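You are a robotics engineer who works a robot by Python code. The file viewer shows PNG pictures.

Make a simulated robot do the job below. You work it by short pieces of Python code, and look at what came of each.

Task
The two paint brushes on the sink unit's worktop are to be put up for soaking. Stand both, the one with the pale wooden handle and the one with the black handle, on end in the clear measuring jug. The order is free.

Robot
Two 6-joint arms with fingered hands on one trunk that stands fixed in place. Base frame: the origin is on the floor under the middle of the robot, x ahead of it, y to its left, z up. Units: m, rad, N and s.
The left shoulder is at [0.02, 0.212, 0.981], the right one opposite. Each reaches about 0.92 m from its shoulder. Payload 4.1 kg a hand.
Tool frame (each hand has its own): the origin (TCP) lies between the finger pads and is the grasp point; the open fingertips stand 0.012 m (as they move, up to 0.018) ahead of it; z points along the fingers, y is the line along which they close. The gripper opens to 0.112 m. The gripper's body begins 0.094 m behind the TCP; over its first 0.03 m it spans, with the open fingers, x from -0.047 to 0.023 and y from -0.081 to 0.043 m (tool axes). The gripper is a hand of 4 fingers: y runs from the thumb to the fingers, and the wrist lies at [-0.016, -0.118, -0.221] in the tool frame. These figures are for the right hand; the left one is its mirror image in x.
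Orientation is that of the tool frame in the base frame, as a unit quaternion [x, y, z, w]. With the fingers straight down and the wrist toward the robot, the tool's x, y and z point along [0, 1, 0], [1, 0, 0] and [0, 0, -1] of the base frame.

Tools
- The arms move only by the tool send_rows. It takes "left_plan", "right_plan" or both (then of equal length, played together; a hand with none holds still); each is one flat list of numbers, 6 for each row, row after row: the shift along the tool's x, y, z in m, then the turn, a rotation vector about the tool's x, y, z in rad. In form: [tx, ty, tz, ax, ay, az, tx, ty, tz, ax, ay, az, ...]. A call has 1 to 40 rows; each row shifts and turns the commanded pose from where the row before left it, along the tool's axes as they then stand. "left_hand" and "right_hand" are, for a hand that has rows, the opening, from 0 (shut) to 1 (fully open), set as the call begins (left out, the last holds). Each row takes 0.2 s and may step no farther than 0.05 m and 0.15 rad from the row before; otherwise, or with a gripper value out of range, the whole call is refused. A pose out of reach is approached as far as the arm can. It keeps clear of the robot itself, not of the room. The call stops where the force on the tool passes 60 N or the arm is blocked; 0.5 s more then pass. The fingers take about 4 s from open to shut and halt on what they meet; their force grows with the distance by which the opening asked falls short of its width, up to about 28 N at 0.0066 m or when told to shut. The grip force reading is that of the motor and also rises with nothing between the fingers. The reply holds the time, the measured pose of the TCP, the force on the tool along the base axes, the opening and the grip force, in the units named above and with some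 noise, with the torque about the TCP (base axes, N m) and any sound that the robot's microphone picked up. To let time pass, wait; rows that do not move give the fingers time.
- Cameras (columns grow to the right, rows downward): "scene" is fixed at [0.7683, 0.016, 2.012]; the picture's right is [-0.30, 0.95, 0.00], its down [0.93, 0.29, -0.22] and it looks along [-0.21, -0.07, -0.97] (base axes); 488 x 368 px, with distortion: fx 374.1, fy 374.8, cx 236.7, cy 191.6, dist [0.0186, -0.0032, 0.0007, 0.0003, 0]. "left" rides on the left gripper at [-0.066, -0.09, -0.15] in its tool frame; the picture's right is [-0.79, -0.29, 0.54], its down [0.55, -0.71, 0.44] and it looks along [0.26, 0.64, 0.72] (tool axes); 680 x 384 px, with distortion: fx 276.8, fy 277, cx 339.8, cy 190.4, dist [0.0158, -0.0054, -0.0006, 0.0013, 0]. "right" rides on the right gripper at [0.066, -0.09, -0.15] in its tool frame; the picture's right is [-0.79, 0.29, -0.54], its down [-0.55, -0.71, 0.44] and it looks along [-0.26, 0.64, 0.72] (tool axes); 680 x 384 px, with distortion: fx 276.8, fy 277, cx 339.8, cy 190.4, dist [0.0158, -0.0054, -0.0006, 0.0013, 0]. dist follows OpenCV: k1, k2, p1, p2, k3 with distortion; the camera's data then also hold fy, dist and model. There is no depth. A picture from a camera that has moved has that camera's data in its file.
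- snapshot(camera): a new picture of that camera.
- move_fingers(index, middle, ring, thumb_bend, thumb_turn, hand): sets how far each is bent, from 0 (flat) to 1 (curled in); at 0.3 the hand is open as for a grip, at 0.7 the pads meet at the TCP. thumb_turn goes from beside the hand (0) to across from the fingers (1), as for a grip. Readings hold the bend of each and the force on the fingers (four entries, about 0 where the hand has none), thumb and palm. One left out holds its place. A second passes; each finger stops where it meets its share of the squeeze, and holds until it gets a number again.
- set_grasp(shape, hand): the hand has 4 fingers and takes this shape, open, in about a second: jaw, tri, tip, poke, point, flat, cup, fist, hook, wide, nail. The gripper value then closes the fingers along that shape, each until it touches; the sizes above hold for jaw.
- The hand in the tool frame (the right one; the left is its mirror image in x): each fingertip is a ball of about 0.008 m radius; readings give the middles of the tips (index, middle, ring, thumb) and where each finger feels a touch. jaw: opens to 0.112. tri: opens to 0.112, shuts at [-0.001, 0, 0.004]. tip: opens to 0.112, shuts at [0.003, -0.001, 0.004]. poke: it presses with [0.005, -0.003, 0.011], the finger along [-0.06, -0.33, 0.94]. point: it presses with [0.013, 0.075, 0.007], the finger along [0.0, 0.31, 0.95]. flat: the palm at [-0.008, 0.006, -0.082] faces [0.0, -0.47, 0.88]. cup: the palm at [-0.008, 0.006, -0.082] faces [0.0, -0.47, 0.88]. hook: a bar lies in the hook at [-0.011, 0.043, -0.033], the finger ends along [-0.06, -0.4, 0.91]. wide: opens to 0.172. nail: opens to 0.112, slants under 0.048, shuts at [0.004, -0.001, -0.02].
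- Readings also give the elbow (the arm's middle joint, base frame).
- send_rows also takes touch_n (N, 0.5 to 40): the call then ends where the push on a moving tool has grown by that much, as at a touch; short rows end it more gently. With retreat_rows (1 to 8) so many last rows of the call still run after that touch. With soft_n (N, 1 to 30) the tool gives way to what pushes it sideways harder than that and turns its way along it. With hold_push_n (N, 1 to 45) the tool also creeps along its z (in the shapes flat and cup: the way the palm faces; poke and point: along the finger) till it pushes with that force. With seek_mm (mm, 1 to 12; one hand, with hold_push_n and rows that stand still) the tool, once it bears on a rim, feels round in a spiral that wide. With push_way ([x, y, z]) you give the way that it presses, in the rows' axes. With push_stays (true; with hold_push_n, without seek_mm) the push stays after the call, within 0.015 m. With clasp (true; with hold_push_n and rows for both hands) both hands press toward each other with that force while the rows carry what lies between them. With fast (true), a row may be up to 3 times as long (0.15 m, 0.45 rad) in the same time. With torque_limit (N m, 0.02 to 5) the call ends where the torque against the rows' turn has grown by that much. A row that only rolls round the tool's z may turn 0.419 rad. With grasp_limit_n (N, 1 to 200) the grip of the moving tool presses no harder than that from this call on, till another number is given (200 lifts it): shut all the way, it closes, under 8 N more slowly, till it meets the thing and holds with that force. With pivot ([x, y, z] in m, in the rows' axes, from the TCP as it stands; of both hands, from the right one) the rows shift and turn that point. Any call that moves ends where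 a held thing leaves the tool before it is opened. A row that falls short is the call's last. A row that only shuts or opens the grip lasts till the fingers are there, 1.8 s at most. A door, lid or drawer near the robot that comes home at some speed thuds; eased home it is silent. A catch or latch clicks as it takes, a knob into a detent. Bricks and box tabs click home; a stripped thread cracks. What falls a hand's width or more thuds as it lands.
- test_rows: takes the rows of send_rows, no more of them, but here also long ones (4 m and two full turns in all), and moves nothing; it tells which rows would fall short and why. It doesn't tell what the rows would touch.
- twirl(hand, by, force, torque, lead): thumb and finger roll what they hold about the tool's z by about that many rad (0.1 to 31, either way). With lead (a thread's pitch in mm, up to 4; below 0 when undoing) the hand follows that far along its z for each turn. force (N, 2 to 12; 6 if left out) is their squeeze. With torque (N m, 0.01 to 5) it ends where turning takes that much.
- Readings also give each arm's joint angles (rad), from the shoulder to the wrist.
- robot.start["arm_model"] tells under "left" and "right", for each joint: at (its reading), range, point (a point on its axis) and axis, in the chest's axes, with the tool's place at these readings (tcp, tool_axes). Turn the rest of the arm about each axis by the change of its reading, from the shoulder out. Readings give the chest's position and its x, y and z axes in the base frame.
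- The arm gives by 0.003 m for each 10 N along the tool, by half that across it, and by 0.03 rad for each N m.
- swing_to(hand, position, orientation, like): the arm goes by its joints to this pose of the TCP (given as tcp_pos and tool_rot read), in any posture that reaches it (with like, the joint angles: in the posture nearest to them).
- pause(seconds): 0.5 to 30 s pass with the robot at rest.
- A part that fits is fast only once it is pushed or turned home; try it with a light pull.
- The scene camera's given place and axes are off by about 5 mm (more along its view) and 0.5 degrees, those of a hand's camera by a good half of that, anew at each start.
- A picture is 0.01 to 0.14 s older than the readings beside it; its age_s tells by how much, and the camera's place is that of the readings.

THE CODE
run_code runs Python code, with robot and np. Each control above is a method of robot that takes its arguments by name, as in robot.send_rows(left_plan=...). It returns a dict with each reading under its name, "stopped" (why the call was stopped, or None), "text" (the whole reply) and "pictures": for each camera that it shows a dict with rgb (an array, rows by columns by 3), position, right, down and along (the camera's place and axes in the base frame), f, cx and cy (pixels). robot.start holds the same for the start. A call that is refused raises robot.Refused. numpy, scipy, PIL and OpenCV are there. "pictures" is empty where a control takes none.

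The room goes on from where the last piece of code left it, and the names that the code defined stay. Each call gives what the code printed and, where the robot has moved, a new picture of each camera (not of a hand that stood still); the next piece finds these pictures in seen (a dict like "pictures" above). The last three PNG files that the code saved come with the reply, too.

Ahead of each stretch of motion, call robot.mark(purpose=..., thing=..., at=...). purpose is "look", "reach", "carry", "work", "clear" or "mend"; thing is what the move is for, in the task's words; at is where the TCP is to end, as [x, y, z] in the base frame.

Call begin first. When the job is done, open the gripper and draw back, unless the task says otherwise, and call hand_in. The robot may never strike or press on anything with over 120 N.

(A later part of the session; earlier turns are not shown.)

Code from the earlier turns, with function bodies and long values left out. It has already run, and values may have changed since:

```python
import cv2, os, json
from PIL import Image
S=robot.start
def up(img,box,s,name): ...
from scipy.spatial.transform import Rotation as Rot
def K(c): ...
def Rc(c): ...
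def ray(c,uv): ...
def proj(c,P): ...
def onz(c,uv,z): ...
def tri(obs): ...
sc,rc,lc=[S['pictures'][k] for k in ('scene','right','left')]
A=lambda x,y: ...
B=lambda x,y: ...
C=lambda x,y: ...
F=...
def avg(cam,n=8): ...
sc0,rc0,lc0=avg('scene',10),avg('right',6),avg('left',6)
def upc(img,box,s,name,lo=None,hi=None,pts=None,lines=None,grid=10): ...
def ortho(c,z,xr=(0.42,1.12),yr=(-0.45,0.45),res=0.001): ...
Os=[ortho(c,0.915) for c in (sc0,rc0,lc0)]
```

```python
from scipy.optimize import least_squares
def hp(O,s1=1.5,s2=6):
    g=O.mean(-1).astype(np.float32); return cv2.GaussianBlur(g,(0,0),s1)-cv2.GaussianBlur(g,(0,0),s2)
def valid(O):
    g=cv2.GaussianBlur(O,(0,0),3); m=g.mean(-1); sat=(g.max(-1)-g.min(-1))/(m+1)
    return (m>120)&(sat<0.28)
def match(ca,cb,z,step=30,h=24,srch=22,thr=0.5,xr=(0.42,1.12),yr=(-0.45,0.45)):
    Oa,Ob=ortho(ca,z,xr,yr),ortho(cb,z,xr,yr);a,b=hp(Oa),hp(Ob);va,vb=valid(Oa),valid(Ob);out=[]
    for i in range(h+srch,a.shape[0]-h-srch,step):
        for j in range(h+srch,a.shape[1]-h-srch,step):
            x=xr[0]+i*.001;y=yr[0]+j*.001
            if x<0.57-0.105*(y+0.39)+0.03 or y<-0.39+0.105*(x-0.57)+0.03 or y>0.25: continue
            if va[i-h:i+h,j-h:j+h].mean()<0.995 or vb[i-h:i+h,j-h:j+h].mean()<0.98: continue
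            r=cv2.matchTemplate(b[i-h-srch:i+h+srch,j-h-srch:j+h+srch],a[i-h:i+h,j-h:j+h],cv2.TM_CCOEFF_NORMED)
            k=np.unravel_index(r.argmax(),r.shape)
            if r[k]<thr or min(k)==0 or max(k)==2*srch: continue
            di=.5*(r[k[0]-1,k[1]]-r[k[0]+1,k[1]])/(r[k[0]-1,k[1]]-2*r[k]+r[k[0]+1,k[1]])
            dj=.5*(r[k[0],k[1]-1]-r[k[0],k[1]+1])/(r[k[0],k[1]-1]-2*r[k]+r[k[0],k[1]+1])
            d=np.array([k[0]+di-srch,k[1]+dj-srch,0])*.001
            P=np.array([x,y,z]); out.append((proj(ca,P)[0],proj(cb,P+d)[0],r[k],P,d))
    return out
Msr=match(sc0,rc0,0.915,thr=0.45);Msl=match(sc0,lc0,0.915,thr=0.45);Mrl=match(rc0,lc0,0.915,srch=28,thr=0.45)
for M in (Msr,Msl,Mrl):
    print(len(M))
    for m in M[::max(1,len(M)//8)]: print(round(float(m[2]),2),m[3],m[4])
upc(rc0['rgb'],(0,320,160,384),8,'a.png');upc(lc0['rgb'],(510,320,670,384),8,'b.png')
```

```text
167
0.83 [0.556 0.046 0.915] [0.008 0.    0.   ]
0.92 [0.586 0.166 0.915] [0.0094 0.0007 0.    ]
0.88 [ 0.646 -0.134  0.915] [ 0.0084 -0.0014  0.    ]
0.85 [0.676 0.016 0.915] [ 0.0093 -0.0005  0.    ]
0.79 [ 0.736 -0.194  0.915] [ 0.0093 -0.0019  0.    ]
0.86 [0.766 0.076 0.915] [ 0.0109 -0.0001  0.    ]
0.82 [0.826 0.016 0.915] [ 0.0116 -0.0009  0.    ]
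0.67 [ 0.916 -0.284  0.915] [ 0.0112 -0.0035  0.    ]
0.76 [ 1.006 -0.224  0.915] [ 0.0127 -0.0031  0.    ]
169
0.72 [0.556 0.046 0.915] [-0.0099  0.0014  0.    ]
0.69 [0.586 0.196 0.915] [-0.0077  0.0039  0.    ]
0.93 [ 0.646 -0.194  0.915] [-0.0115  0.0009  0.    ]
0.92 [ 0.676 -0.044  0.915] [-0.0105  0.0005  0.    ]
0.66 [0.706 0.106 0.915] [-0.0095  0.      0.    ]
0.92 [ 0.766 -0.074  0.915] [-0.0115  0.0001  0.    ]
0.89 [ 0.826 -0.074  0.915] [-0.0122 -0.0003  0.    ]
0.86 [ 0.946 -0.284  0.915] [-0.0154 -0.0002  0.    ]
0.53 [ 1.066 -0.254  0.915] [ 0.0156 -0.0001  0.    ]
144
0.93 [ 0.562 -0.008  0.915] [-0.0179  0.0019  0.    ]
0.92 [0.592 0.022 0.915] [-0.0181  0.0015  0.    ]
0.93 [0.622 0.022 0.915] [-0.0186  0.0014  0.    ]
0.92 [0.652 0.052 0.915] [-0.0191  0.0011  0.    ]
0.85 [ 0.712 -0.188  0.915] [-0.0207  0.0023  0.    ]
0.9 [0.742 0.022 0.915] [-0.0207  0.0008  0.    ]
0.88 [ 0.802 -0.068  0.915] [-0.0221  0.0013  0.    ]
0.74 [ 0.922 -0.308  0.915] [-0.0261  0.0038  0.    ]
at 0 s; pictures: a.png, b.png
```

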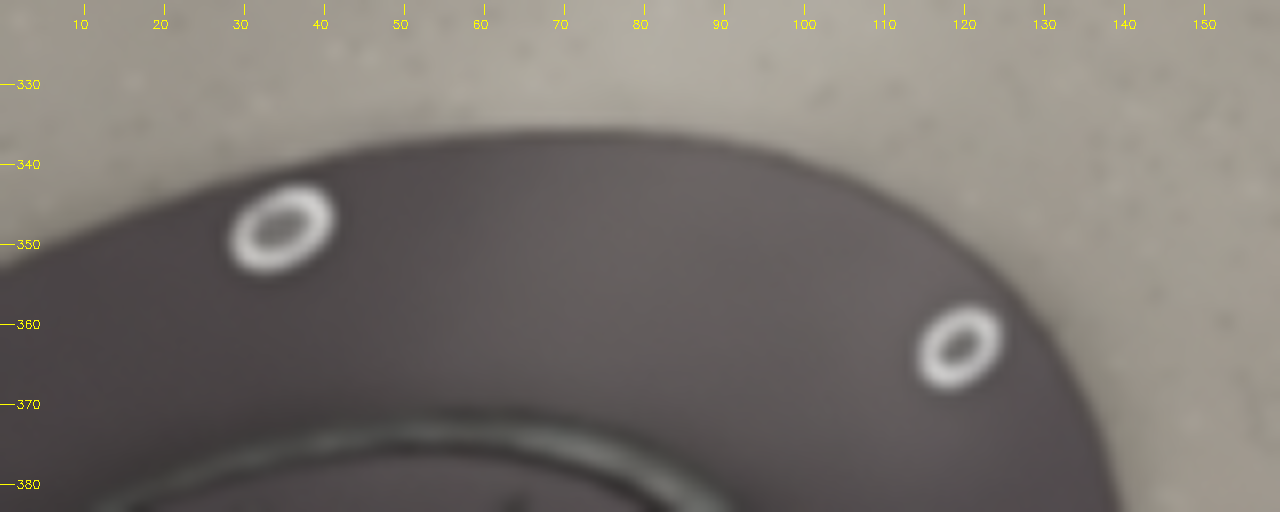

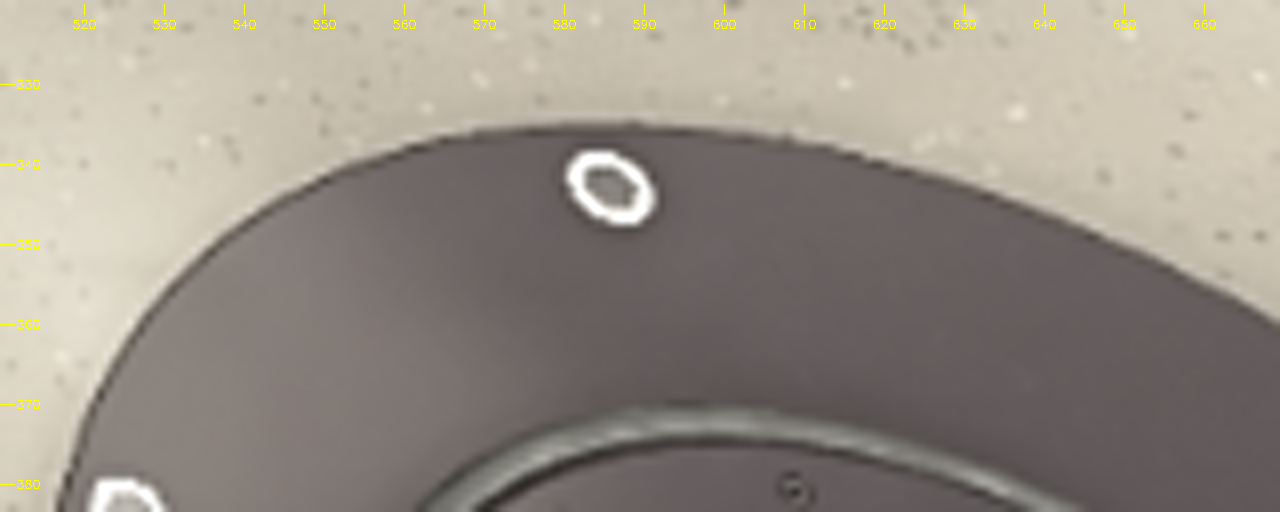

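```python
def adj(c,p):
    # p: shift and turn in the camera's own axes
    c2=dict(c);R=Rc(c);c2['position']=np.array(c['position'])+R.T@p[:3]
    R2=Rot.from_rotvec(p[3:6]).as_matrix()@R
    c2['right'],c2['down'],c2['along']=R2;return c2
def onzs(c,uv,z):
    p=cv2.undistortPoints(np.array(uv,float).reshape(-1,1,2),K(c),np.array(c['dist']))[:,0]
    d=np.c_[p,np.ones(len(p))]@Rc(c);o=np.array(c['position'])
    return o+d*((z-o[2])/d[:,2])[:,None]
px=lambda x,y,x0,y0,s:np.array([x0+(x+.5)/s-.5,y0+(y+.5)/s-.5])
bs=np.array([px(*p,150,0,6) for p in [(667,611),(491,789),(571,1029),(834,1087),(1009,899)]])
br=np.array([px(*p,0,320,8) for p in [(282,229),(960,347)]]);bl=np.array([px(610,188,510,320,8)])
print(onzs(sc0,bs,0.03),onzs(rc0,br,0.03),onzs(lc0,bl,0.03))
def Tq(r,h): return np.array(r[h+'_tcp_pos']),Rot.from_quat(r[h+'_tool_rot']).as_matrix()
for h in ('right','left'):
    p,R=Tq(S,h);tips=np.array(S[h+'_fingertips'])@R.T+p
    print(h,proj(sc0,tips), proj(rc0 if h=='right' else lc0,tips))
```

```text
[[-0.2147 -0.1476  0.03  ]
 [ 0.0086 -0.2537  0.03  ]
 [ 0.2099 -0.1128  0.03  ]
 [ 0.1905  0.1321  0.03  ]
 [-0.0316  0.2384  0.03  ]] [[ 0.2146  0.1442  0.03  ]
 [ 0.2338 -0.1029  0.03  ]] [[ 0.2056 -0.1054  0.03  ]]
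right [[191.8045  73.9347]
 [181.7577  70.4056]
 [171.8301  65.5388]
 [211.0961  22.847 ]] [[343.9191 177.4473]
 [366.5138 191.4939]
 [389.6941 205.2027]
 [295.2497 356.9039]]
left [[312.0679 106.2991]
 [321.3226 111.0325]
 [332.2851 114.022 ]
 [336.8285  59.5912]] [[333.4361 176.0543]
 [312.0439 190.067 ]
 [286.5905 203.2973]
 [382.0621 354.4458]]
at 0 s; pictures: none, as the robot has not moved
```

```python
def arr(M): return np.array([m[0] for m in M]),np.array([m[1] for m in M])
Asr,Asl,Arl=[arr([m for m in M if m[2]>0.62]) for M in (Msr,Msl,Mrl)]
tipobs={'right':[(193.2,76.2),(183.3,72.9),(172.8,68.2),(211.8,25.6)],'left':[(311.7,108.0),(321.0,112.0),(331.3,115.2)]}
def res(x,usetips=True):
    cs,cr,cl=adj(sc0,x[:6]),adj(rc0,x[6:12]),adj(lc0,x[12:18]);z=x[18]
    r=[]
    for (a,b),ca,cb in ((Asr,cs,cr),(Asl,cs,cl),(Arl,cr,cl)):
        r.append(((onzs(ca,a,z)-onzs(cb,b,z))[:,:2]/0.001).ravel())
    bx,by,bz,rad,th=x[19:24]
    ang=th+np.radians([-120,-60,0,60,120]);Bo=np.c_[bx+rad*np.cos(ang),by+rad*np.sin(ang),np.full(5,bz)]
    r+= [((proj(cs,Bo)-bs)/.4).ravel(),((proj(cr,Bo[[3,2]])-br)/.5).ravel(),((proj(cl,Bo[[2]])-bl)/.5).ravel(),[bx/.02,by/.002]]
    if usetips:
      for h in tipobs:
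        p,R=Tq(S,h);tips=np.array(S[h+'_fingertips'])@R.T+p;n=len(tipobs[h])
        r.append(((proj(cs,tips[:n])-tipobs[h])/1.0).ravel())
    r+=[x[:3]/[.005,.005,.008],x[3:6]/.007,x[6:9]/.003,x[9:12]/.006,x[12:15]/.003,x[15:18]/.006]
    return np.concatenate(r)
x0=np.r_[np.zeros(18),.915,0,0,.04,.245,np.radians(-25)]
for ut in (False,True):
    so=least_squares(res,x0,loss='soft_l1',f_scale=2,args=(ut,),x_scale=0.01);X=so.x
    cov=np.linalg.inv(so.jac.T@so.jac)
    print(X[:18].reshape(3,6),X[18:],np.sqrt(np.diag(cov))[18], np.sqrt(np.mean(so.fun**2)));print(so.fun[-52:].round(1))
```

```text
[[-0.0031 -0.0038  0.0008  0.0009 -0.0051 -0.0014]
 [-0.0028  0.0016 -0.0046  0.0036  0.0028  0.0032]
 [-0.0002 -0.0046  0.0041 -0.0024  0.0068  0.0053]] [ 0.9197  0.0065  0.0002  0.0869  0.239  -0.4444] 0.005796149639308455 0.6888827152295125
[-0.3 -0.1 -0.5 -0.2 -0.   0.2 -0.8 -0.1 -0.3 -0.2  0.  -0.4 -0.6  0.4  0.   0.1  0.1  0.1  0.5 -0.2  0.   0.3  0.2  0.1 -0.3  0.  -0.3  0.3  0.4
  0.3  0.  -0.6  0.3  0.1 -0.6 -0.8  0.1  0.1 -0.7 -0.2 -0.9  0.5 -1.5  0.6  0.5  0.5 -0.1 -1.5  1.4 -0.4  1.1  0.9]
[[-0.0062 -0.0031 -0.0074  0.0013 -0.0056 -0.0032]
 [-0.0001  0.003  -0.0064  0.0047  0.0018  0.0018]
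 [ 0.0001 -0.0048  0.0016 -0.0035  0.0059  0.0039]] [ 0.9167  0.0027 -0.0003  0.0747  0.2415 -0.4466] 0.004045455626082858 0.6934571786074728
[ 0.   0.1  0.1  0.1  0.5 -0.2  0.   0.3  0.2  0.2 -0.3  0.  -0.3  0.2  0.3  0.3 -0.  -0.5  0.1 -0.1 -0.6 -0.2 -0.7 -0.4 -0.  -0.5 -0.3 -0.4  0.1
 -0.2 -0.   0.5  0.5  0.2 -1.2 -0.6 -0.9  0.2 -0.8 -0.5 -0.   1.  -2.1  0.8  0.3  0.3  0.  -1.6  0.5 -0.6  1.   0.7]
at 0 s; pictures: none, as the robot has not moved
```

```python
CAL={'scene':X[:6].copy(),'right':X[6:12].copy(),'left':X[12:18].copy()};ZT=X[18]
sc,rc,lc=adj(sc0,CAL['scene']),adj(rc0,CAL['right']),adj(lc0,CAL['left'])
F={'woodhole':[A(386,559),B(1214,541),C(629,258)],
'blackhole':[A(1266,381),B(46,304),C(198,1009)],
'corner':[A(245,118),B(1347,952),C(1252,177)],
'wood tipL':[A(584,877),B(1068,296),C(337,358)],
'wood tipR':[A(503,921),B(1130,297),C(354,303)],
'black tipR':[A(1066,682),B(548,198)],
'black tipL':[A(1144,728),B(463,127)],
'papertip':[A(310,962),B(1257,352),C(433,207)],
}
for k,v in F.items(): print(k,*tri(v))
# jug fit
def circ(cx,cy,z,r,n=360):
    a=np.linspace(0,2*np.pi,n);return np.c_[cx+r*np.cos(a),cy+r*np.sin(a),np.full(n,z)]
rim_s=[px(*p,105,160,12) for p in [(172,370),(170,470),(195,560),(260,625),(400,680),(520,655),(600,605),(670,530),(703,420),(690,320),(655,255)]]
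foot_s=[px(*p,105,160,12) for p in [(380,540),(400,470),(460,385),(560,345),(660,360),(770,500),(760,590),(700,670)]]
foot_r=[px(*p,270,115,9) for p in [(187,690),(205,780),(280,850),(370,883),(450,862),(505,820)]]
rim_r=[px(*p,270,115,9) for p in [(405,380),(425,470),(470,550),(545,625),(690,700),(570,257),(630,265)]]
foot_l=[px(*p,430,0,8) for p in [(460,655),(520,700),(600,713),(700,700),(780,660),(850,610),(890,530)]]
rim_l=[px(*p,430,0,8) for p in [(395,3),(340,70),(302,150),(330,230),(450,262),(600,235),(795,140),(880,70),(945,3)]]
def dist(c,P,pts):
    q=proj(c,P);return [np.linalg.norm(q-p,axis=1).min() for p in pts]
def rj(x):
    Fo=circ(x[0],x[1],ZT+.003,x[2],2000);Ri=circ(x[0],x[1],x[4],x[3],2000)
    return np.r_[dist(sc,Fo,foot_s),dist(rc,Fo,foot_r),dist(lc,Fo,foot_l),dist(sc,Ri,rim_s),dist(rc,Ri,rim_r),dist(lc,Ri,rim_l)]
sj=least_squares(rj,[.64,-.29,.047,.06,1.07],diff_step=1e-3,loss='soft_l1');J=sj.x;print(J,sj.fun.round(1))
L=lambda c:[proj(c,circ(J[0],J[1],ZT+.003,J[2])),proj(c,circ(J[0],J[1],J[4],J[3]))]
upc(sc0['rgb'],(105,160,190,245),8,'a.png',90,230,lines=L(sc))
upc(lc0['rgb'],(430,0,610,110),6,'c.png',80,220,lines=L(lc))
O=ortho(sc,ZT+.012,(0.5,1.0),(-0.3,0.33),0.0005).clip(0,255).astype(np.uint8).copy()
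for x in np.arange(.5,1.0,.05):
    i=int(round((x-.5)/.0005));cv2.line(O,(0,i),(O.shape[1],i),(0,255,255),1);cv2.putText(O,'%.2f'%x,(2,i+14),0,.5,(255,0,0),1)
for y in np.arange(-.3,.33,.05):
    j=int(round((y+.3)/.0005));cv2.line(O,(j,0),(j,O.shape[0]),(0,255,255),1);cv2.putText(O,'%.2f'%y,(j+2,30),0,.5,(255,0,0),1)
Image.fromarray(O).save('b.png')
```

```text
woodhole [ 0.7922 -0.2166  0.9298] [array([0.1, 0. ]), array([0.1, 0.1]), array([-0.1, -0.1])]
blackhole [0.5444 0.2396 0.9333] [array([0.1, 0. ]), array([-0.1,  0.4]), array([-0. , -0.3])]
corner [ 0.569  -0.3929  0.9145] [array([-0.1,  0.1]), array([-0.4, -0.4]), array([ 0.9, -0.3])]
wood tipL [ 0.9222 -0.0549  0.9271] [array([-0.3, -0. ]), array([-0.3, -0. ]), array([-0.1, -0. ])]
wood tipR [ 0.9561 -0.0897  0.9305] [array([-0.2, -0.1]), array([-0.1,  0.4]), array([-0.4, -0.1])]
black tipR [0.7427 0.1737 0.9271] [array([ 0.2, -0. ]), array([0.3, 0.1])]
black tipL [0.7538 0.2222 0.9272] [array([ 0.2, -0. ]), array([0.4, 0.2])]
papertip [ 1.0108 -0.1862  0.9136] [array([-0.3,  0.1]), array([-1.1,  0.7]), array([-0.3, -1.2])]
[ 0.6374 -0.2896  0.0491  0.0586  1.0605] [0.4 0.8 0.4 0.4 0.4 0.  0.1 0.3 0.4 0.6 0.2 0.3 0.6 1.1 0.3 0.4 0.7 1.2 0.5 0.5 1.3 0.1 0.2 0.6 0.3 0.6 0.  0.2 0.2 0.  0.1 0.3 0.1 0.4 0.6 0.7 1.2
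 1.1 0.1 0.3 0.1 0.2 0.3 0.4 0.3 0.1 0.3 1.6]
at 0 s; pictures: a.png, c.png, b.png
```

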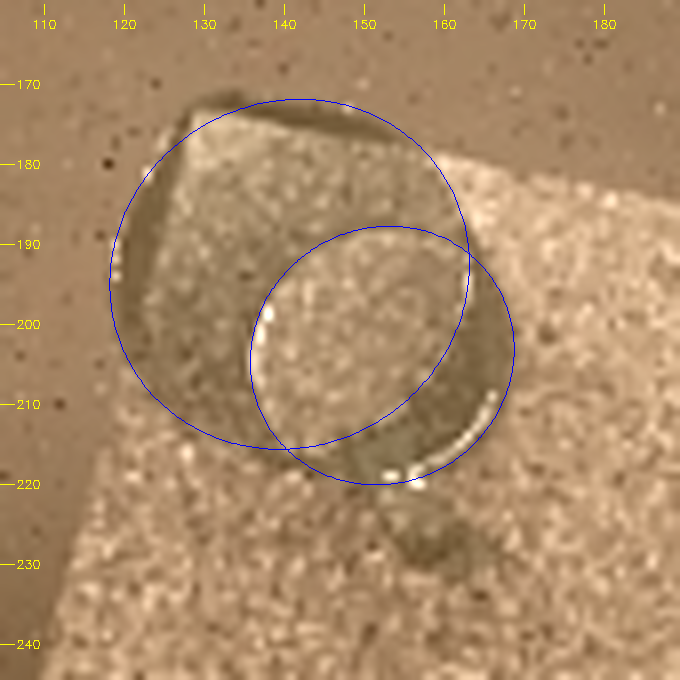

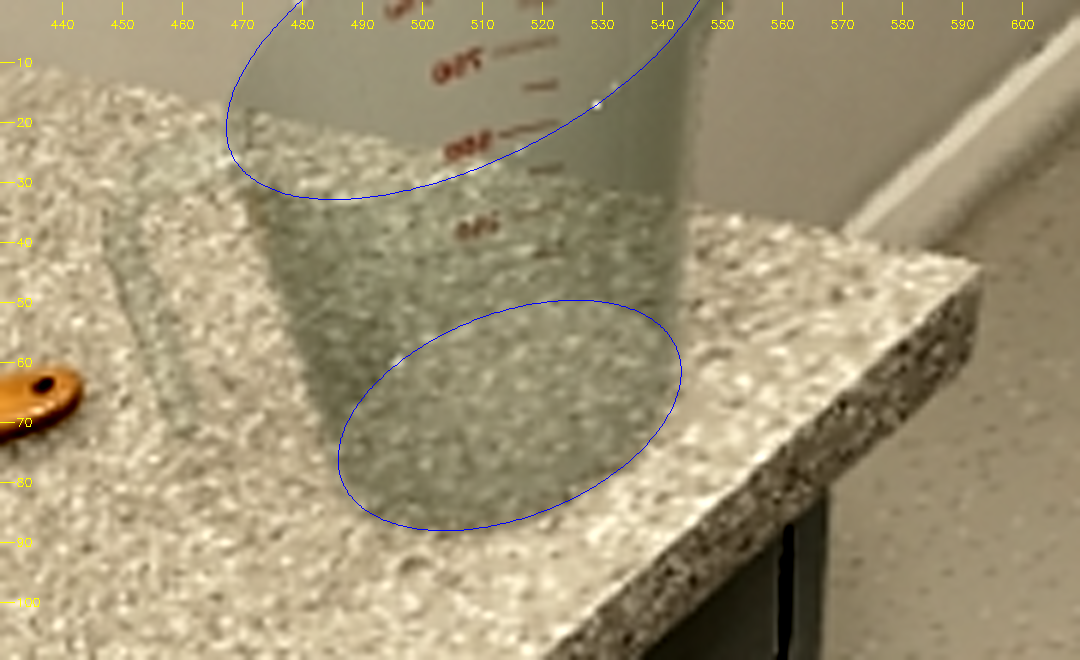

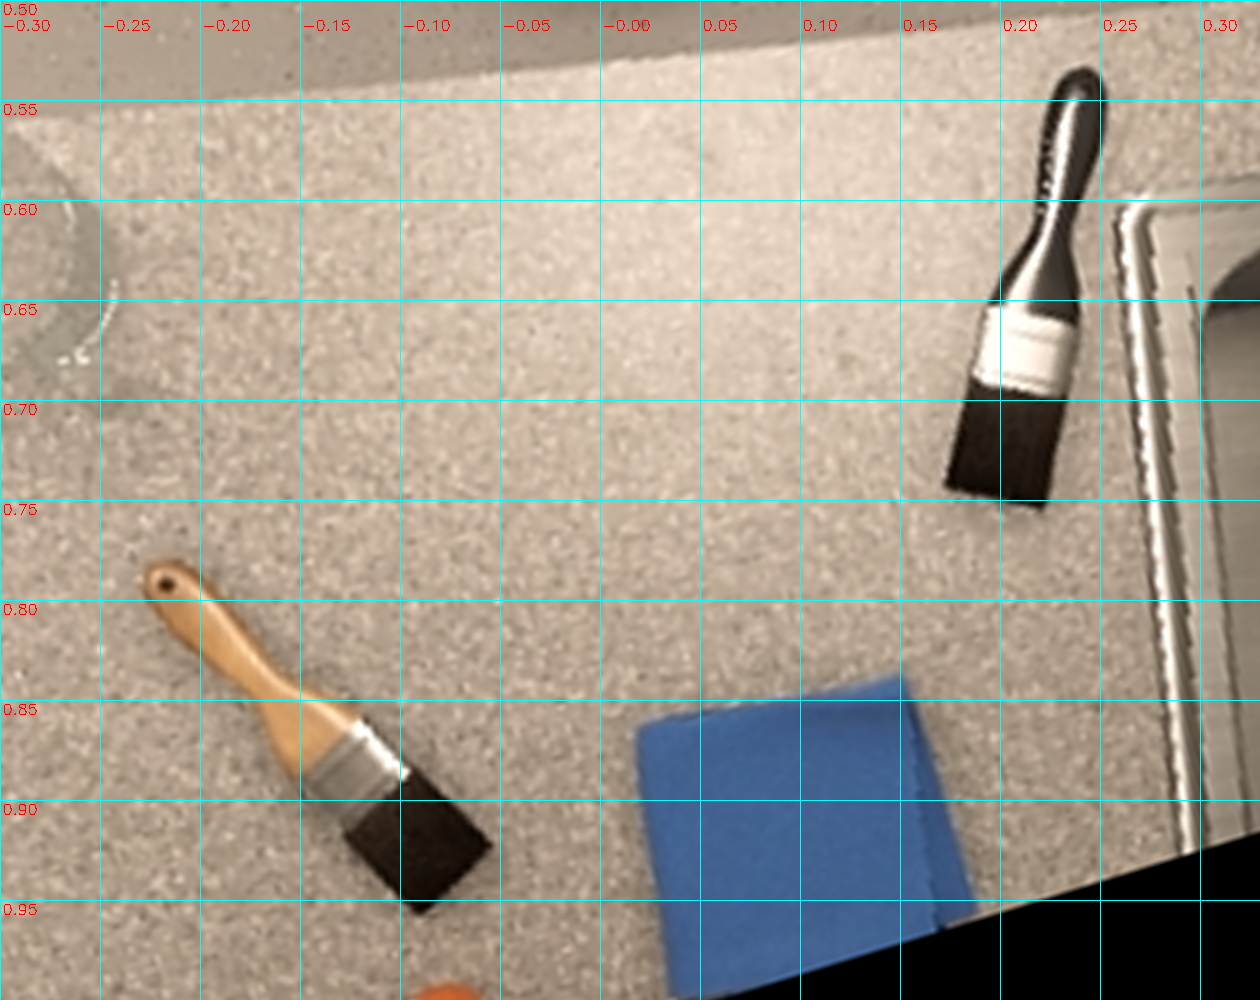

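```python
AM=S['arm_model'];CH=np.array(S['chest position'])
def fk(h,q,allp=False):
    m=AM[h];R=np.eye(3);t=np.zeros(3);pts=[]
    for i in range(7):
        p=np.array(m['point'][i]);pts.append(R@p+t+CH)
        if i==2: continue
        a=np.array(m['axis'][i]);Ri=Rot.from_rotvec(a/np.linalg.norm(a)*(q[i]-m['at'][i])).as_matrix()
        t=t+R@(p-Ri@p);R=R@Ri
    P=R@np.array(m['tcp'])+t+CH;Q=R@np.array(m['tool_axes']).T
    return (P,Q,np.array(pts)) if allp else (P,Q)
IDX=[0,1,3,4,5,6]
def ik(h,P,Q,q0):
    rg=np.array(AM[h]['range'])[IDX]
    def f(v):
        q=np.zeros(7);q[IDX]=v;p,R=fk(h,q);return np.r_[p-P,0.3*Rot.from_matrix(R@Q.T).as_rotvec()]
    s=least_squares(f,np.clip(np.array(q0)[IDX],rg[:,0]+1e-4,rg[:,1]-1e-4),bounds=(rg[:,0],rg[:,1]),max_nfev=60)
    q=np.zeros(7);q[IDX]=s.x;return q,np.linalg.norm(s.fun)
UP=np.array([0,0,1.])
un=lambda v:np.array(v,float)/np.linalg.norm(v)
def Rgrasp(h,b,t):
    z=-UP*np.cos(t)+b*np.sin(t);x=b*np.cos(t)+UP*np.sin(t)
    if h=='left':x=-x
    return np.c_[x,np.cross(z,x),z]
def Rplace(h,a,dn):
    f=np.array([np.cos(a),np.sin(a),0]);z=f*np.cos(dn)-UP*np.sin(dn);x=-UP*np.cos(dn)-f*np.sin(dn)
    if h=='left':x=-x
    return np.c_[x,np.cross(z,x),z]
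hw=np.array([.7922,-.2166,0]);bw=un(np.array([.9392,-.0723,0])-hw)
hb=np.array([.5444,.2396,0]);bb=un(np.array([.7483,.198,0])-hb)
print(bw,bb)
for h,hh,b in (('right',hw,bw),('left',hb,bb),('right',hb,bb)):
    for t in (0,6,12):
        q,e=ik(h,hh+b*.03+UP*.935,Rgrasp(h,b,np.radians(t)),S[h+'_joint angles']);print(h,'grasp',t,q,round(e,4),fk(h,q,True)[2][[3,5]].ravel())
for h in ('right','left'):
    for a in (-90,-60,-30,0,30,60):
        for z in (1.10,1.27):
            q0=np.array(S[h+'_joint angles']);q,e=ik(h,np.array([J[0],J[1],z]),Rplace(h,np.radians(a),np.radians(6)),q0);print(h,'place',a,z,q,round(e,4),fk(h,q,True)[2][[3,5]].ravel())
# jug handle, shelf
print('jug handle',tri([(sc,px(640,850,105,160,12)),(rc,px(400,160,270,115,9)),(lc,px(150,250,430,0,8))]))
def plane(c,a,b):
    o,d1=ray(c,a);_,d2=ray(c,b);n=un(np.cross(d1,d2));return n,n@o
n1,d1=plane(sc,(0,321),(215,367));n2,d2=plane(lc,(9,146),(125,0))
for y in(-.3,0,.3):print('shelf edge',np.linalg.solve([n1,n2,[0,1,0]],[d1,d2,y]))
```

```text
[0.7136 0.7005 0.    ] [ 0.9798 -0.1999  0.    ]
right grasp 0 [-0.2543  1.2881  0.      0.4099 -0.9648  1.1668  1.2111] 0.044 [ 0.3757 -0.1485  1.0774  0.665  -0.13    1.1389]
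right grasp 6 [-0.2403  1.2782  0.      0.4058 -0.9172  1.114   1.2354] 0.0303 [ 0.3763 -0.1546  1.0791  0.6658 -0.1431  1.1404]
right grasp 12 [-0.2249  1.2701  0.      0.4013 -0.8681  1.0588  1.2556] 0.0165 [ 0.377  -0.1609  1.0799  0.6666 -0.1565  1.1405]
left grasp 0 [-0.3379  0.7     0.      1.6272 -1.0157  1.3085  2.2282] 0.0 [0.2724 0.2184 1.2568 0.5339 0.1211 1.1564]
left grasp 6 [-0.3342  0.6425  0.      1.7529 -1.0955  1.2102  2.3702] 0.0 [0.2582 0.2292 1.2688 0.5113 0.1257 1.1535]
left grasp 12 [-0.3253  0.5921  0.      1.8723 -1.1982  1.1229  2.5268] 0.0 [0.2454 0.2397 1.2781 0.4892 0.1302 1.1481]
right grasp 0 [-0.9108  1.485   0.      0.3382 -0.5914  1.9344  2.5876] 0.1196 [0.2493 0.0673 1.0782 0.4679 0.2528 1.1446]
right grasp 6 [-0.9288  1.4965  0.      0.3488 -0.6527  1.906   2.6363] 0.1081 [0.2439 0.0725 1.0755 0.4576 0.2647 1.1408]
right grasp 12 [-0.9458  1.5103  0.      0.359  -0.7146  1.8805  2.6886] 0.097 [0.2386 0.0777 1.0719 0.4473 0.2765 1.1352]
right place -90 1.1 [-0.3127  0.7373  0.      1.6893 -1.9611  1.498   0.7551] 0.0 [ 0.2836 -0.2177  1.246   0.5192 -0.0712  1.1395]
right place -90 1.27 [-0.426   0.6674  0.      1.2665 -1.8389  1.4262  0.2562] 0.0 [ 0.2557 -0.2038  1.2711  0.5192 -0.0711  1.3095]
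right place -60 1.1 [-0.1261  0.4513  0.      2.0753 -2.5401  1.1008  0.979 ] 0.0 [ 0.2134 -0.2981  1.2891  0.4258 -0.1595  1.1395]
right place -60 1.27 [-0.3032  0.3033  0.      1.7583 -2.1299  0.871   0.4659] 0.0 [ 0.1591 -0.2889  1.3193  0.4258 -0.1595  1.3095]
right place -30 1.1 [-0.0279  0.2956  0.      2.0198 -2.8623  0.5846  1.0476] 0.0735 [ 0.163  -0.3264  1.3068  0.4041 -0.2118  1.188 ]
right place -30 1.27 [-0.0435  0.1476  0.      1.6817 -2.8623  0.117   1.0025] 0.027 [ 0.1105 -0.3324  1.3231  0.3928 -0.2575  1.3291]
right place 0 1.1 [ 0.2698  0.3168  0.      2.0224 -1.2678 -0.8691 -0.9988] 0.0 [ 0.165  -0.3668  1.2888  0.4189 -0.4077  1.1396]
right place 0 1.27 [ 0.1974  0.1964  0.      1.6509 -1.7021 -0.7586 -0.3267] 0.0 [ 0.1261 -0.3544  1.3099  0.4189 -0.4077  1.3095]
right place 30 1.1 [ 0.463   0.5975  0.      1.4299 -1.9484 -1.4203 -0.5159] 0.0 [ 0.2342 -0.4106  1.2141  0.5073 -0.5011  1.1395]
right place 30 1.27 [ 0.3643  0.6105  0.      0.851  -1.9802 -1.5496  0.0458] 0.0 [ 0.2471 -0.3905  1.2181  0.5073 -0.5011  1.3095]
right place 60 1.1 [ 0.4442  1.0292  0.      0.5567 -2.0519 -2.0071 -0.1647] 0.0341 [ 0.3248 -0.4031  1.0822  0.5921 -0.5224  1.1318]
right place 60 1.27 [ 0.3645  0.889   0.      0.4215 -1.8669 -1.9812  0.1625] 0.0756 [ 0.3113 -0.3869  1.1366  0.5483 -0.5101  1.2675]
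left place -90 1.1 [-0.3738  1.4085  0.      0.4224 -1.9397 -1.5627 -0.0927] 0.1022 [ 0.3675  0.0924  1.0505  0.6345 -0.0221  1.1127]
left place -90 1.27 [-0.4448  1.2228  0.      0.4284 -1.8615 -1.4954  0.0882] 0.1403 [ 0.3471  0.0975  1.1216  0.599  -0.0088  1.2384]
left place -60 1.1 [-0.4143  1.3803  0.      0.4285 -1.9429 -1.2103 -0.0036] 0.0071 [ 0.3609  0.0832  1.065   0.622  -0.0391  1.137 ]
left place -60 1.27 [-0.4933  1.1737  0.      0.4282 -1.9724 -1.1355  0.2028] 0.0531 [ 0.3347  0.091   1.1427  0.573  -0.0261  1.276 ]
left place -30 1.1 [-0.6517  0.9544  0.      1.3999 -0.9667 -0.5474 -0.966 ] 0.0 [ 0.2782  0.0907  1.2228  0.5071 -0.078   1.1395]
left place -30 1.27 [-0.629   0.9592  0.      0.8483 -1.98   -0.5087  0.1635] 0.0 [ 0.2833  0.0953  1.2195  0.5072 -0.078   1.3095]
left place 0 1.1 [-0.7093  0.9997  0.      1.3202 -2.8623  0.4698  1.1283] 0.005 [ 0.2726  0.067   1.2156  0.4172 -0.176   1.1425]
left place 0 1.27 [-0.8395  0.9395  0.      1.0047 -1.8796  0.2468  0.1632] 0.0 [ 0.235   0.0523  1.2419  0.4189 -0.1714  1.3095]
left place 30 1.1 [-0.9272  1.2821  0.      0.9439 -1.9666  0.9274  0.4557] 0.0 [ 0.2404 -0.0394  1.1485  0.3891 -0.2965  1.1395]
left place 30 1.27 [-1.0034  1.2852  0.      0.436  -1.5643  0.8517 -0.1726] 0.03 [ 0.2175 -0.0549  1.153   0.375  -0.2673  1.2896]
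left place 60 1.1 [-0.9916  1.5622  0.      0.43   -1.7464  1.2861  0.1934] 0.0736 [ 0.2239 -0.0922  1.0567  0.377  -0.3395  1.1197]
left place 60 1.27 [-1.0281  1.3612  0.      0.4299 -1.7363  1.2204 -0.0086] 0.1138 [ 0.212  -0.0725  1.1295  0.3558 -0.3034  1.2501]
jug handle (array([ 0.7119, -0.2213,  1.0378]), [array([-0.5, -1. ]), array([ 2.1, -1. ]), array([-1.3,  3.6])])
shelf edge [ 0.9339 -0.3     1.4136]
shelf edge [0.9041 0.     1.4118]
shelf edge [0.8743 0.3    1.4101]
at 0 s; pictures: none, as the robot has not moved
```

```python
from scipy.spatial.transform import Slerp
from scipy.interpolate import CubicSpline
def rows_from(poses):
    out=[]
    for (p0,R0),(p1,R1) in zip(poses[:-1],poses[1:]):
        out+=list(R0.T@(p1-p0))+list(Rot.from_matrix(R0.T@R1).as_rotvec())
    return [float(v) for v in out]
def retime(fun,vs=0.04,ws=0.12,nmin=2,ease=True):
    # fun(u)->(p,R), u in 0..1; rows at an even pace with eased ends
    us=np.linspace(0,1,201);ps=[fun(u) for u in us]
    c=np.r_[0,np.cumsum([max(np.linalg.norm(b[0]-a[0])/vs,Rot.from_matrix(a[1].T@b[1]).magnitude()/ws,1e-9) for a,b in zip(ps[:-1],ps[1:])])]
    n=nmin
    while True:
        w=np.ones(n)
        if ease:
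            k=np.minimum(np.arange(n),np.arange(n)[::-1]);w=np.minimum(1,(k+0.7)/2.7)
        if w.sum()>=c[-1]:break
        n+=1
    s=np.r_[0,np.cumsum(w)]/w.sum()*c[-1]
    return [fun(u) for u in np.clip(np.interp(s,c,us),0,1)]
def bez(pts,u):
    P=[np.array(p,float) for p in pts]
    while len(P)>1:P=[a*(1-u)+b*u for a,b in zip(P[:-1],P[1:])]
    return P[0]
def sm(u,a=0,b=1):
    x=np.clip((u-a)/(b-a),0,1);return x*x*(3-2*x)
def slerp(R0,R1,u): return R0@Rot.from_rotvec(Rot.from_matrix(R0.T@R1).as_rotvec()*u).as_matrix()
def path(pts,R0,R1,rot=lambda u:u,**k): return retime(lambda u:(bez(pts,u),slerp(R0,R1,rot(u))),**k)
def show(r,h):
    print('stopped:',r['stopped'],'t',r['t'])
    for k in r:
        if k.startswith(h+'_'):print(' ',k,r[k])
    for l in r['text'].splitlines():
        if not l.startswith(('left_','right_','chest','t:')):print(' >',l)
def joints(h,poses,q):
    out=[]
    for p,R in poses:
        q,e=ik(h,p,R,q);out.append(np.r_[q,e])
    return np.array(out)
Rz=lambda a:Rot.from_euler('z',a,degrees=True).as_matrix()
RgL=Rgrasp('left',Rz(-2)@bb,np.radians(6))
GL=hb+bb*0.029+UP*(ZT+0.018)
p0,R0=Tq(S,'left')
pre=GL+UP*0.06
PL=path([p0,pre+np.array([-0.03,-0.02,0.15]),pre],R0,RgL,rot=lambda u:min(1,u/0.9))
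print(len(PL));print(joints('left',PL,S['left_joint angles']))
print(robot.test_rows(left_plan=rows_from(PL))['text'])
for a in (-20,-30,-40,-50):
    for z in (1.27,1.18,1.10):
        f=np.array([np.cos(np.radians(a)),np.sin(np.radians(a)),0])
        dn={1.27:6,1.18:10,1.10:18}[z];off={1.27:0,1.18:.015,1.10:.045}[z]
        q,e=ik('left',np.array([J[0],J[1],z])+f*off,Rplace('left',np.radians(a),np.radians(dn)),[-.63,.96,0,.85,-1.5,-.5,-.3]);print(a,z,q,round(e,4))
```

```text
17
[[-1.1446 -0.0084  0.      1.6242 -0.6923  1.4882  0.9774  0.    ]
 [-1.1204 -0.0071  0.      1.6358 -0.7019  1.4742  0.99    0.    ]
 [-1.0617 -0.0012  0.      1.662  -0.726   1.4404  1.024   0.    ]
 [-0.9702  0.0163  0.      1.6979 -0.7667  1.3888  1.0887  0.    ]
 [-0.8838  0.043   0.      1.7258 -0.8094  1.343   1.1664  0.    ]
 [-0.8059  0.0772  0.      1.7452 -0.8519  1.3064  1.2541  0.    ]
 [-0.7364  0.1176  0.      1.7564 -0.8929  1.2798  1.3498  0.    ]
 [-0.675   0.1631  0.      1.7599 -0.9306  1.2635  1.4509  0.    ]
 [-0.621   0.2125  0.      1.7561 -0.9633  1.2572  1.5551  0.    ]
 [-0.5739  0.265   0.      1.7455 -0.9896  1.2598  1.6603  0.    ]
 [-0.5329  0.3197  0.      1.7287 -1.0085  1.2702  1.7649  0.    ]
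 [-0.4972  0.3758  0.      1.7065 -1.0194  1.2867  1.8677  0.    ]
 [-0.466   0.4328  0.      1.6796 -1.0223  1.3079  1.9683  0.    ]
 [-0.4388  0.4899  0.      1.6491 -1.0173  1.3323  2.0667  0.    ]
 [-0.4148  0.5466  0.      1.6159 -1.005   1.3585  2.163   0.    ]
 [-0.3878  0.5703  0.      1.642  -1.0263  1.3163  2.1989  0.    ]
 [-0.377   0.5795  0.      1.656  -1.0371  1.2971  2.2149  0.    ]]
every row is in reach
left fingertips at the last pose, as now bent (base frame): [[0.6, 0.291, 0.992], [0.578, 0.297, 0.99], [0.555, 0.303, 0.991], [0.558, 0.17, 0.993]]
-20 1.27 [-0.7215  0.8927  0.      1.031  -1.7093 -0.2157 -0.0814] 0.0
-20 1.18 [-0.7396  0.935   0.      1.1701 -1.0951 -0.2091 -0.6694] 0.0
-20 1.1 [-0.6504  1.0857  0.      1.0461 -1.5635 -0.2446 -0.1759] 0.0
-30 1.27 [-0.629   0.9592  0.      0.8483 -1.98   -0.5087  0.1635] 0.0
-30 1.18 [-0.6248  0.9764  0.      1.076  -1.6407 -0.4521 -0.2061] 0.0
-30 1.1 [-0.5629  1.1724  0.      0.819  -1.9937 -0.5209  0.1877] 0.0
-40 1.27 [-0.5571  1.1419  0.      0.4235 -2.1436 -0.849   0.3814] 0.006
-40 1.18 [-0.5424  1.0989  0.      0.7804 -1.9493 -0.7387  0.0844] 0.0
-40 1.1 [-0.509   1.3414  0.      0.4201 -2.1859 -0.8373  0.389 ] 0.0085
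-50 1.27 [-0.5213  1.1573  0.      0.427  -2.0404 -0.9979  0.2742] 0.0278
-50 1.18 [-0.4932  1.2595  0.      0.4254 -2.0579 -1.0124  0.2404] 0.0149
-50 1.1 [-0.4861  1.3516  0.      0.421  -2.1226 -0.9782  0.2842] 0.0294
at 0 s; pictures: scene
```

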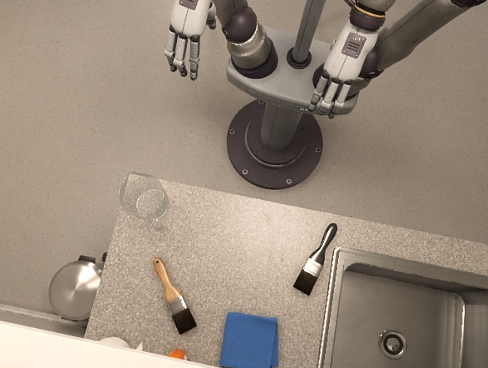

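```python
robot.mark(purpose="reach",thing="paint brush with the black handle",at=[float(v) for v in GL])
r=robot.send_rows(left_plan=rows_from(PL),left_hand=0.45)
CMD={'left':PL[-1],'right':Tq(S,'right')}
show(r,'left')
p,R=Tq(r,'left');print(p-CMD['left'][0],Rot.from_matrix(R@CMD['left'][1].T).as_rotvec())
l1=avg('left',4)
```

```text
stopped: None t 3.6
  left_tcp_pos [0.5732, 0.2333, 0.9934]
  left_tool_rot [0.117, 0.992, -0.005, 0.051]
  left_contact_force [0.2, 0.1, 0.0]
  left_torque [0.04, 0.01, -0.02]
  left_grip_width 0.0494
  left_gripper_force 0.2
  left_shape jaw
  left_bend [0.52, 0.52, 0.52, 0.54, 1.0]
  left_finger forces [0.1, 0.0, 0.1, 0.0, 0.1, 0.0]
  left_fingertips [[-0.0087, 0.0325, 0.0035], [0.0111, 0.0332, 0.0042], [0.0315, 0.0338, 0.0002], [-0.0005, -0.0342, 0.0027]]
  left_joint angles [-0.379, 0.579, 0.0, 1.656, -1.035, 1.3, 2.215]
  left_elbow [0.242, 0.2304, 1.2824]
 > left joints allow a turn about the tool's z of: [1.396, -1.047]
[ 0.0004 -0.0005 -0.0013] [0.0025 0.0017 0.0015]
at 4 s; pictures: scene, left
```

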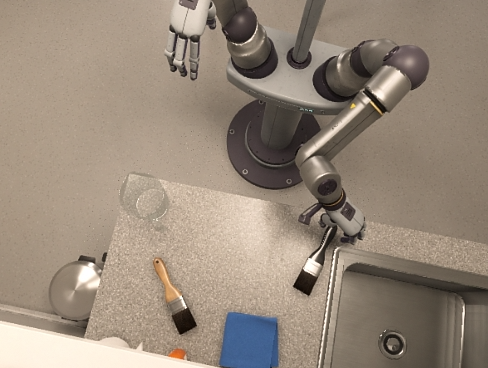

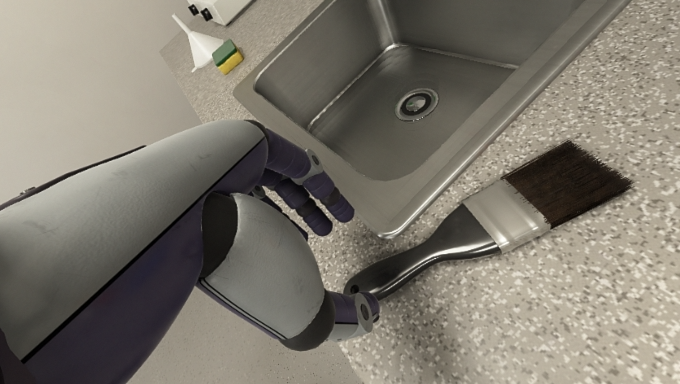

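```python
l1c=adj(l1,CAL['left'])
lb=dict(l1c);lb['rgb']=cv2.GaussianBlur(l1['rgb'],(0,0),0.8)
M1=match(sc,lb,ZT,step=15,h=18,srch=12,thr=0.5);M2=match(lc,lb,ZT,step=15,h=18,srch=12,thr=0.5)
for M in (M1,M2):
    print(len(M))
    for m in M[::max(1,len(M)//5)]: print(round(float(m[2]),2),m[3],m[4])
A1,A2=arr([m for m in M1 if m[2]>.62]),arr([m for m in M2 if m[2]>.62])
def res2(x):
    cs,cl,c1=adj(sc0,x[:6]),adj(lc0,x[12:18]),adj(l1,x[12:18]+x[24:30]);z=x[18]
    return np.r_[res(x[:24]),((onzs(cs,A1[0],z)-onzs(c1,A1[1],z))[:,:2]/.001).ravel(),((onzs(cl,A2[0],z)-onzs(c1,A2[1],z))[:,:2]/.001).ravel(),x[24:27]/.001,x[27:30]/.002]
so=least_squares(res2,np.r_[X,np.zeros(6)],loss='soft_l1',f_scale=2,x_scale=0.01);X2=so.x
print(X2[:18].reshape(3,6),X2[18:],np.sqrt(np.diag(np.linalg.inv(so.jac.T@so.jac)))[18])
upc(l1['rgb'],(290,120,660,350),4,'a.png',grid=20)
```

```text
27
0.9 [0.615  0.165  0.9167] [0.0044 0.0013 0.    ]
0.54 [0.645  0.135  0.9167] [0.0045 0.0023 0.    ]
0.89 [0.66   0.15   0.9167] [0.004  0.0016 0.    ]
0.77 [0.675  0.165  0.9167] [0.0038 0.0011 0.    ]
0.92 [0.795  0.24   0.9167] [0.0027 0.0009 0.    ]
0.92 [0.84   0.24   0.9167] [0.0022 0.0008 0.    ]
11
0.91 [0.615  0.165  0.9167] [0.0043 0.0014 0.    ]
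0.85 [0.63   0.15   0.9167] [0.0042 0.0017 0.    ]
0.88 [0.63   0.18   0.9167] [0.0038 0.0008 0.    ]
0.91 [0.645  0.15   0.9167] [0.0039 0.0015 0.    ]
0.87 [0.66   0.135  0.9167] [0.004  0.0019 0.    ]
0.77 [0.66   0.165  0.9167] [0.0039 0.0013 0.    ]
[[-0.0065 -0.0022 -0.0127  0.0025 -0.0054 -0.0045]
 [ 0.0001  0.003  -0.0074  0.0054  0.001   0.0009]
 [-0.0009 -0.0038  0.0013 -0.0045  0.0052  0.0031]] [ 0.9135  0.0002  0.0006  0.0613  0.2437 -0.4472 -0.0007  0.0003 -0.0002 -0.0001  0.0001 -0.0006] 0.0022834481323468023
at 4 s; pictures: a.png
```

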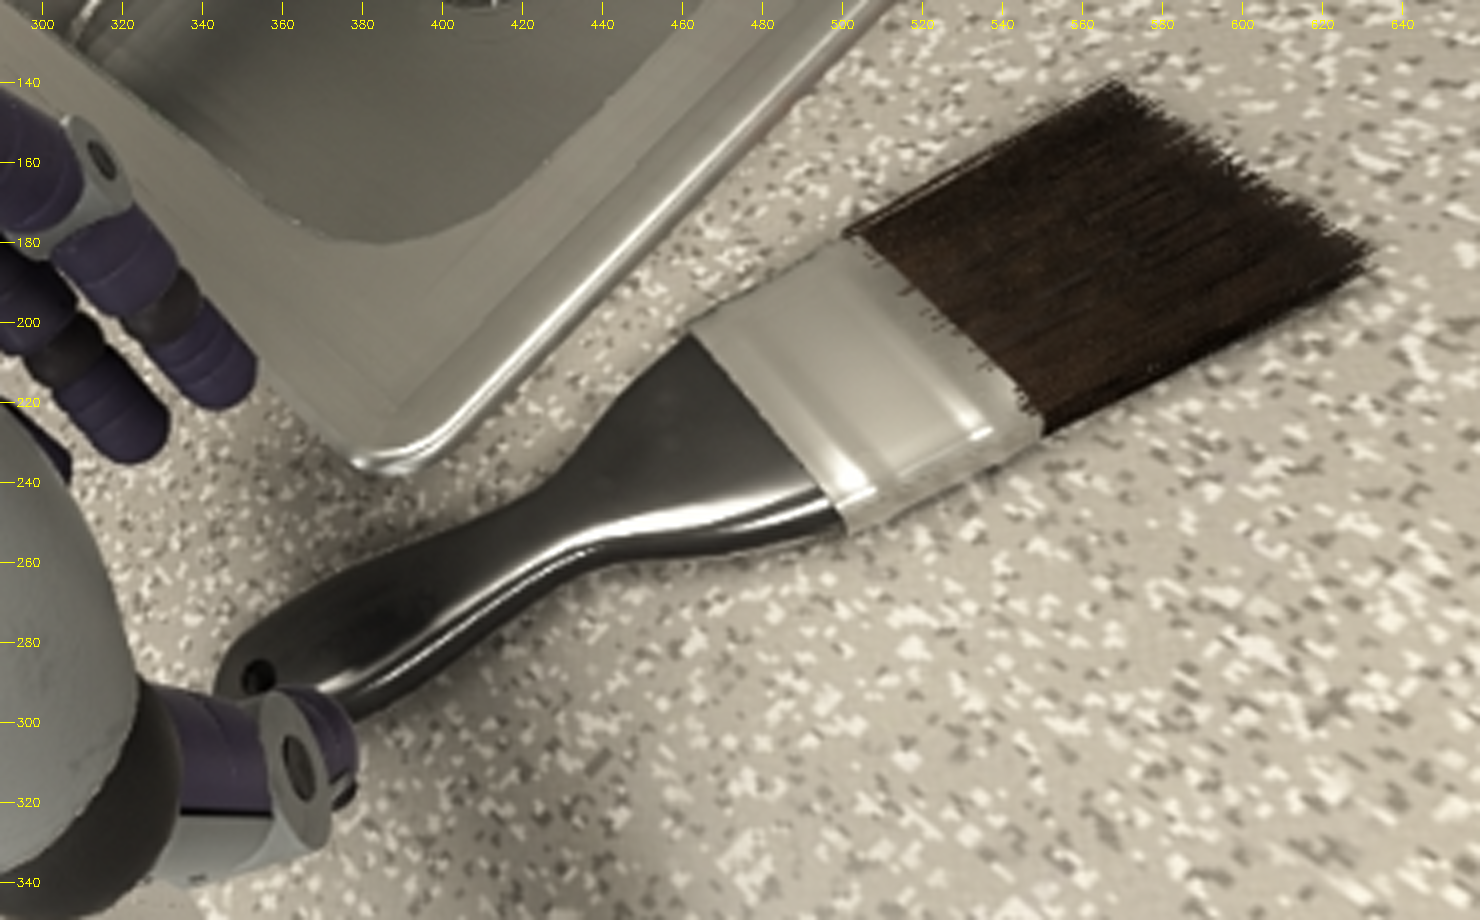

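```python
CAL={'scene':X2[:6].copy(),'right':X2[6:12].copy(),'left':X2[12:18].copy()};ZT=X2[18]
sc,rc,lc=adj(sc0,CAL['scene']),adj(rc0,CAL['right']),adj(lc0,CAL['left']);l1c=adj(l1,CAL['left']+X2[24:30])
D=lambda x,y:(l1c,px(x,y,290,120,4))
F={'woodhole':[A(386,559),B(1214,541),C(629,258)],
'blackhole':[A(1266,381),B(46,304),C(198,1009),D(258,676)],
'wood tipL':[A(584,877),B(1068,296),C(337,358)],
'wood tipR':[A(503,921),B(1130,297),C(354,303)],
'black tipR':[A(1066,682),B(548,198),D(1375,250)],
'black tipL':[A(1144,728),B(463,127),D(1118,80)],
}
T={k:tri(v) for k,v in F.items()}
for k in T:print(k,*T[k])
print('sink corner',onz(*D(385,478),ZT),onz(*D(350,462),ZT),onz(*D(280,395),ZT))
tips=np.array(r['left_fingertips'])@R.T+p;print(tips, proj(l1c,tips))
for nm,uv in {'ferrule near bottom':(850,533),'ferrule near bottom2':(1042,440)}.items():print(nm,onz(*D(*uv),ZT+.002))
```

```text
woodhole [ 0.7955 -0.218   0.9268] [array([0.1, 0. ]), array([0.1, 0.1]), array([-0.1, -0.1])]
blackhole [0.5476 0.2428 0.9288] [array([0.3, 0.5]), array([0. , 0.3]), array([-0.1, -0.3]), array([-0.8,  2. ])]
wood tipL [ 0.9267 -0.0553  0.924 ] [array([-0.3, -0. ]), array([-0.3, -0. ]), array([-0.1, -0. ])]
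wood tipR [ 0.9608 -0.0904  0.9275] [array([-0.2, -0.1]), array([-0.1,  0.4]), array([-0.4, -0.1])]
black tipR [0.7466 0.1747 0.9255] [array([0.1, 0.1]), array([ 0.6, -0.4]), array([-2.6,  1.8])]
black tipL [0.7576 0.2238 0.9251] [array([0.2, 0.1]), array([ 0.5, -0.2]), array([-0.9,  1.1])]
sink corner [0.5971 0.268  0.9135] [0.5931 0.2774 0.9135] [0.5901 0.306  0.9135]
[[0.5895 0.2628 0.9909]
 [0.5706 0.2681 0.9882]
 [0.5506 0.2735 0.99  ]
 [0.566  0.1999 0.9907]] [[347.0013 212.4089]
 [326.3362 225.9548]
 [302.4391 237.3349]
 [369.4369 306.2052]]
ferrule near bottom [0.6578 0.1947 0.9155]
ferrule near bottom2 [0.6936 0.1863 0.9155]
at 4 s; pictures: none, as the robot has not moved
```

```python
hb=np.array([.5476,.2425,0]);bb=un(np.array([.7521,.1992,0])-hb)
hw=np.array([.7955,-.218,0]);bw=un(np.array([.9438,-.0729,0])-hw)
def go(h,poses,**k):
    r=robot.send_rows(**{h+'_plan':rows_from(poses)},**k);CMD[h]=poses[-1];return r
RgL=Rgrasp('left',Rz(-2)@bb,np.radians(4))
GL=hb+bb*0.0265+UP*(ZT+0.0135)
robot.mark(purpose="reach",thing="paint brush with the black handle",at=[float(v) for v in GL])
p0,R0=CMD['left']
r=go('left',path([p0,GL+UP*0.03,GL+UP*0.007],R0,RgL,vs=0.02),left_hand=0.36)
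show(r,'left')
p0,R0=CMD['left']
if r['stopped'] is None and abs(r['left_contact_force'][2])<2:
    poses=[(p0-UP*0.0012*i,R0) for i in range(11)];poses.append((poses[-1][0]+UP*0.001,R0))
    r=go('left',poses,touch_n=2.0,retreat_rows=1);show(r,'left')
p,R=Tq(r,'left');print(np.array(r['left_fingertips'])@R.T+p)
```

```text
stopped: None t 5.2
  left_tcp_pos [0.5739, 0.2354, 0.9336]
  left_tool_rot [0.122, 0.992, -0.004, 0.036]
  left_contact_force [0.1, 0.2, -0.4]
  left_torque [0.0, 0.02, 0.02]
  left_grip_width 0.0415
  left_gripper_force 0.1
  left_shape jaw
  left_bend [0.56, 0.56, 0.55, 0.54, 1.0]
  left_finger forces [0.0, 0.0, 0.0, 0.0, 0.0, 0.0]
  left_fingertips [[-0.0085, 0.0264, 0.0039], [0.0113, 0.028, 0.004], [0.0307, 0.0295, 0.0014], [0.0005, -0.0294, 0.0026]]
  left_joint angles [-0.326, 0.644, 0.0, 1.744, -1.096, 1.206, 2.306]
  left_elbow [0.2589, 0.2281, 1.2646]
 > left joints allow a turn about the tool's z of: [1.396, -1.222]
stopped: None t 8.3
  left_tcp_pos [0.5729, 0.2354, 0.925]
  left_tool_rot [0.122, 0.992, -0.004, 0.036]
  left_contact_force [-0.3, 0.1, 0.4]
  left_torque [0.01, -0.02, 0.0]
  left_grip_width 0.0422
  left_gripper_force 0.0
  left_shape jaw
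  left_bend [0.56, 0.55, 0.55, 0.54, 1.0]
  left_finger forces [0.0, 0.0, 0.0, 0.0, 0.1, 0.0]
  left_fingertips [[-0.0085, 0.0264, 0.0039], [0.0113, 0.028, 0.004], [0.0307, 0.0295, 0.0014], [0.0005, -0.0294, 0.0026]]
  left_joint angles [-0.319, 0.653, 0.0, 1.759, -1.108, 1.192, 2.327]
  left_elbow [0.2615, 0.2314, 1.2628]
 > left joints allow a turn about the tool's z of: [1.571, -1.222]
 > a touch in row 10; it went on from row 11
[[0.5878 0.2589 0.9217]
 [0.569  0.2652 0.9202]
 [0.5504 0.2714 0.9214]
 [0.5655 0.207  0.9223]]
at 8 s; pictures: scene, left
```

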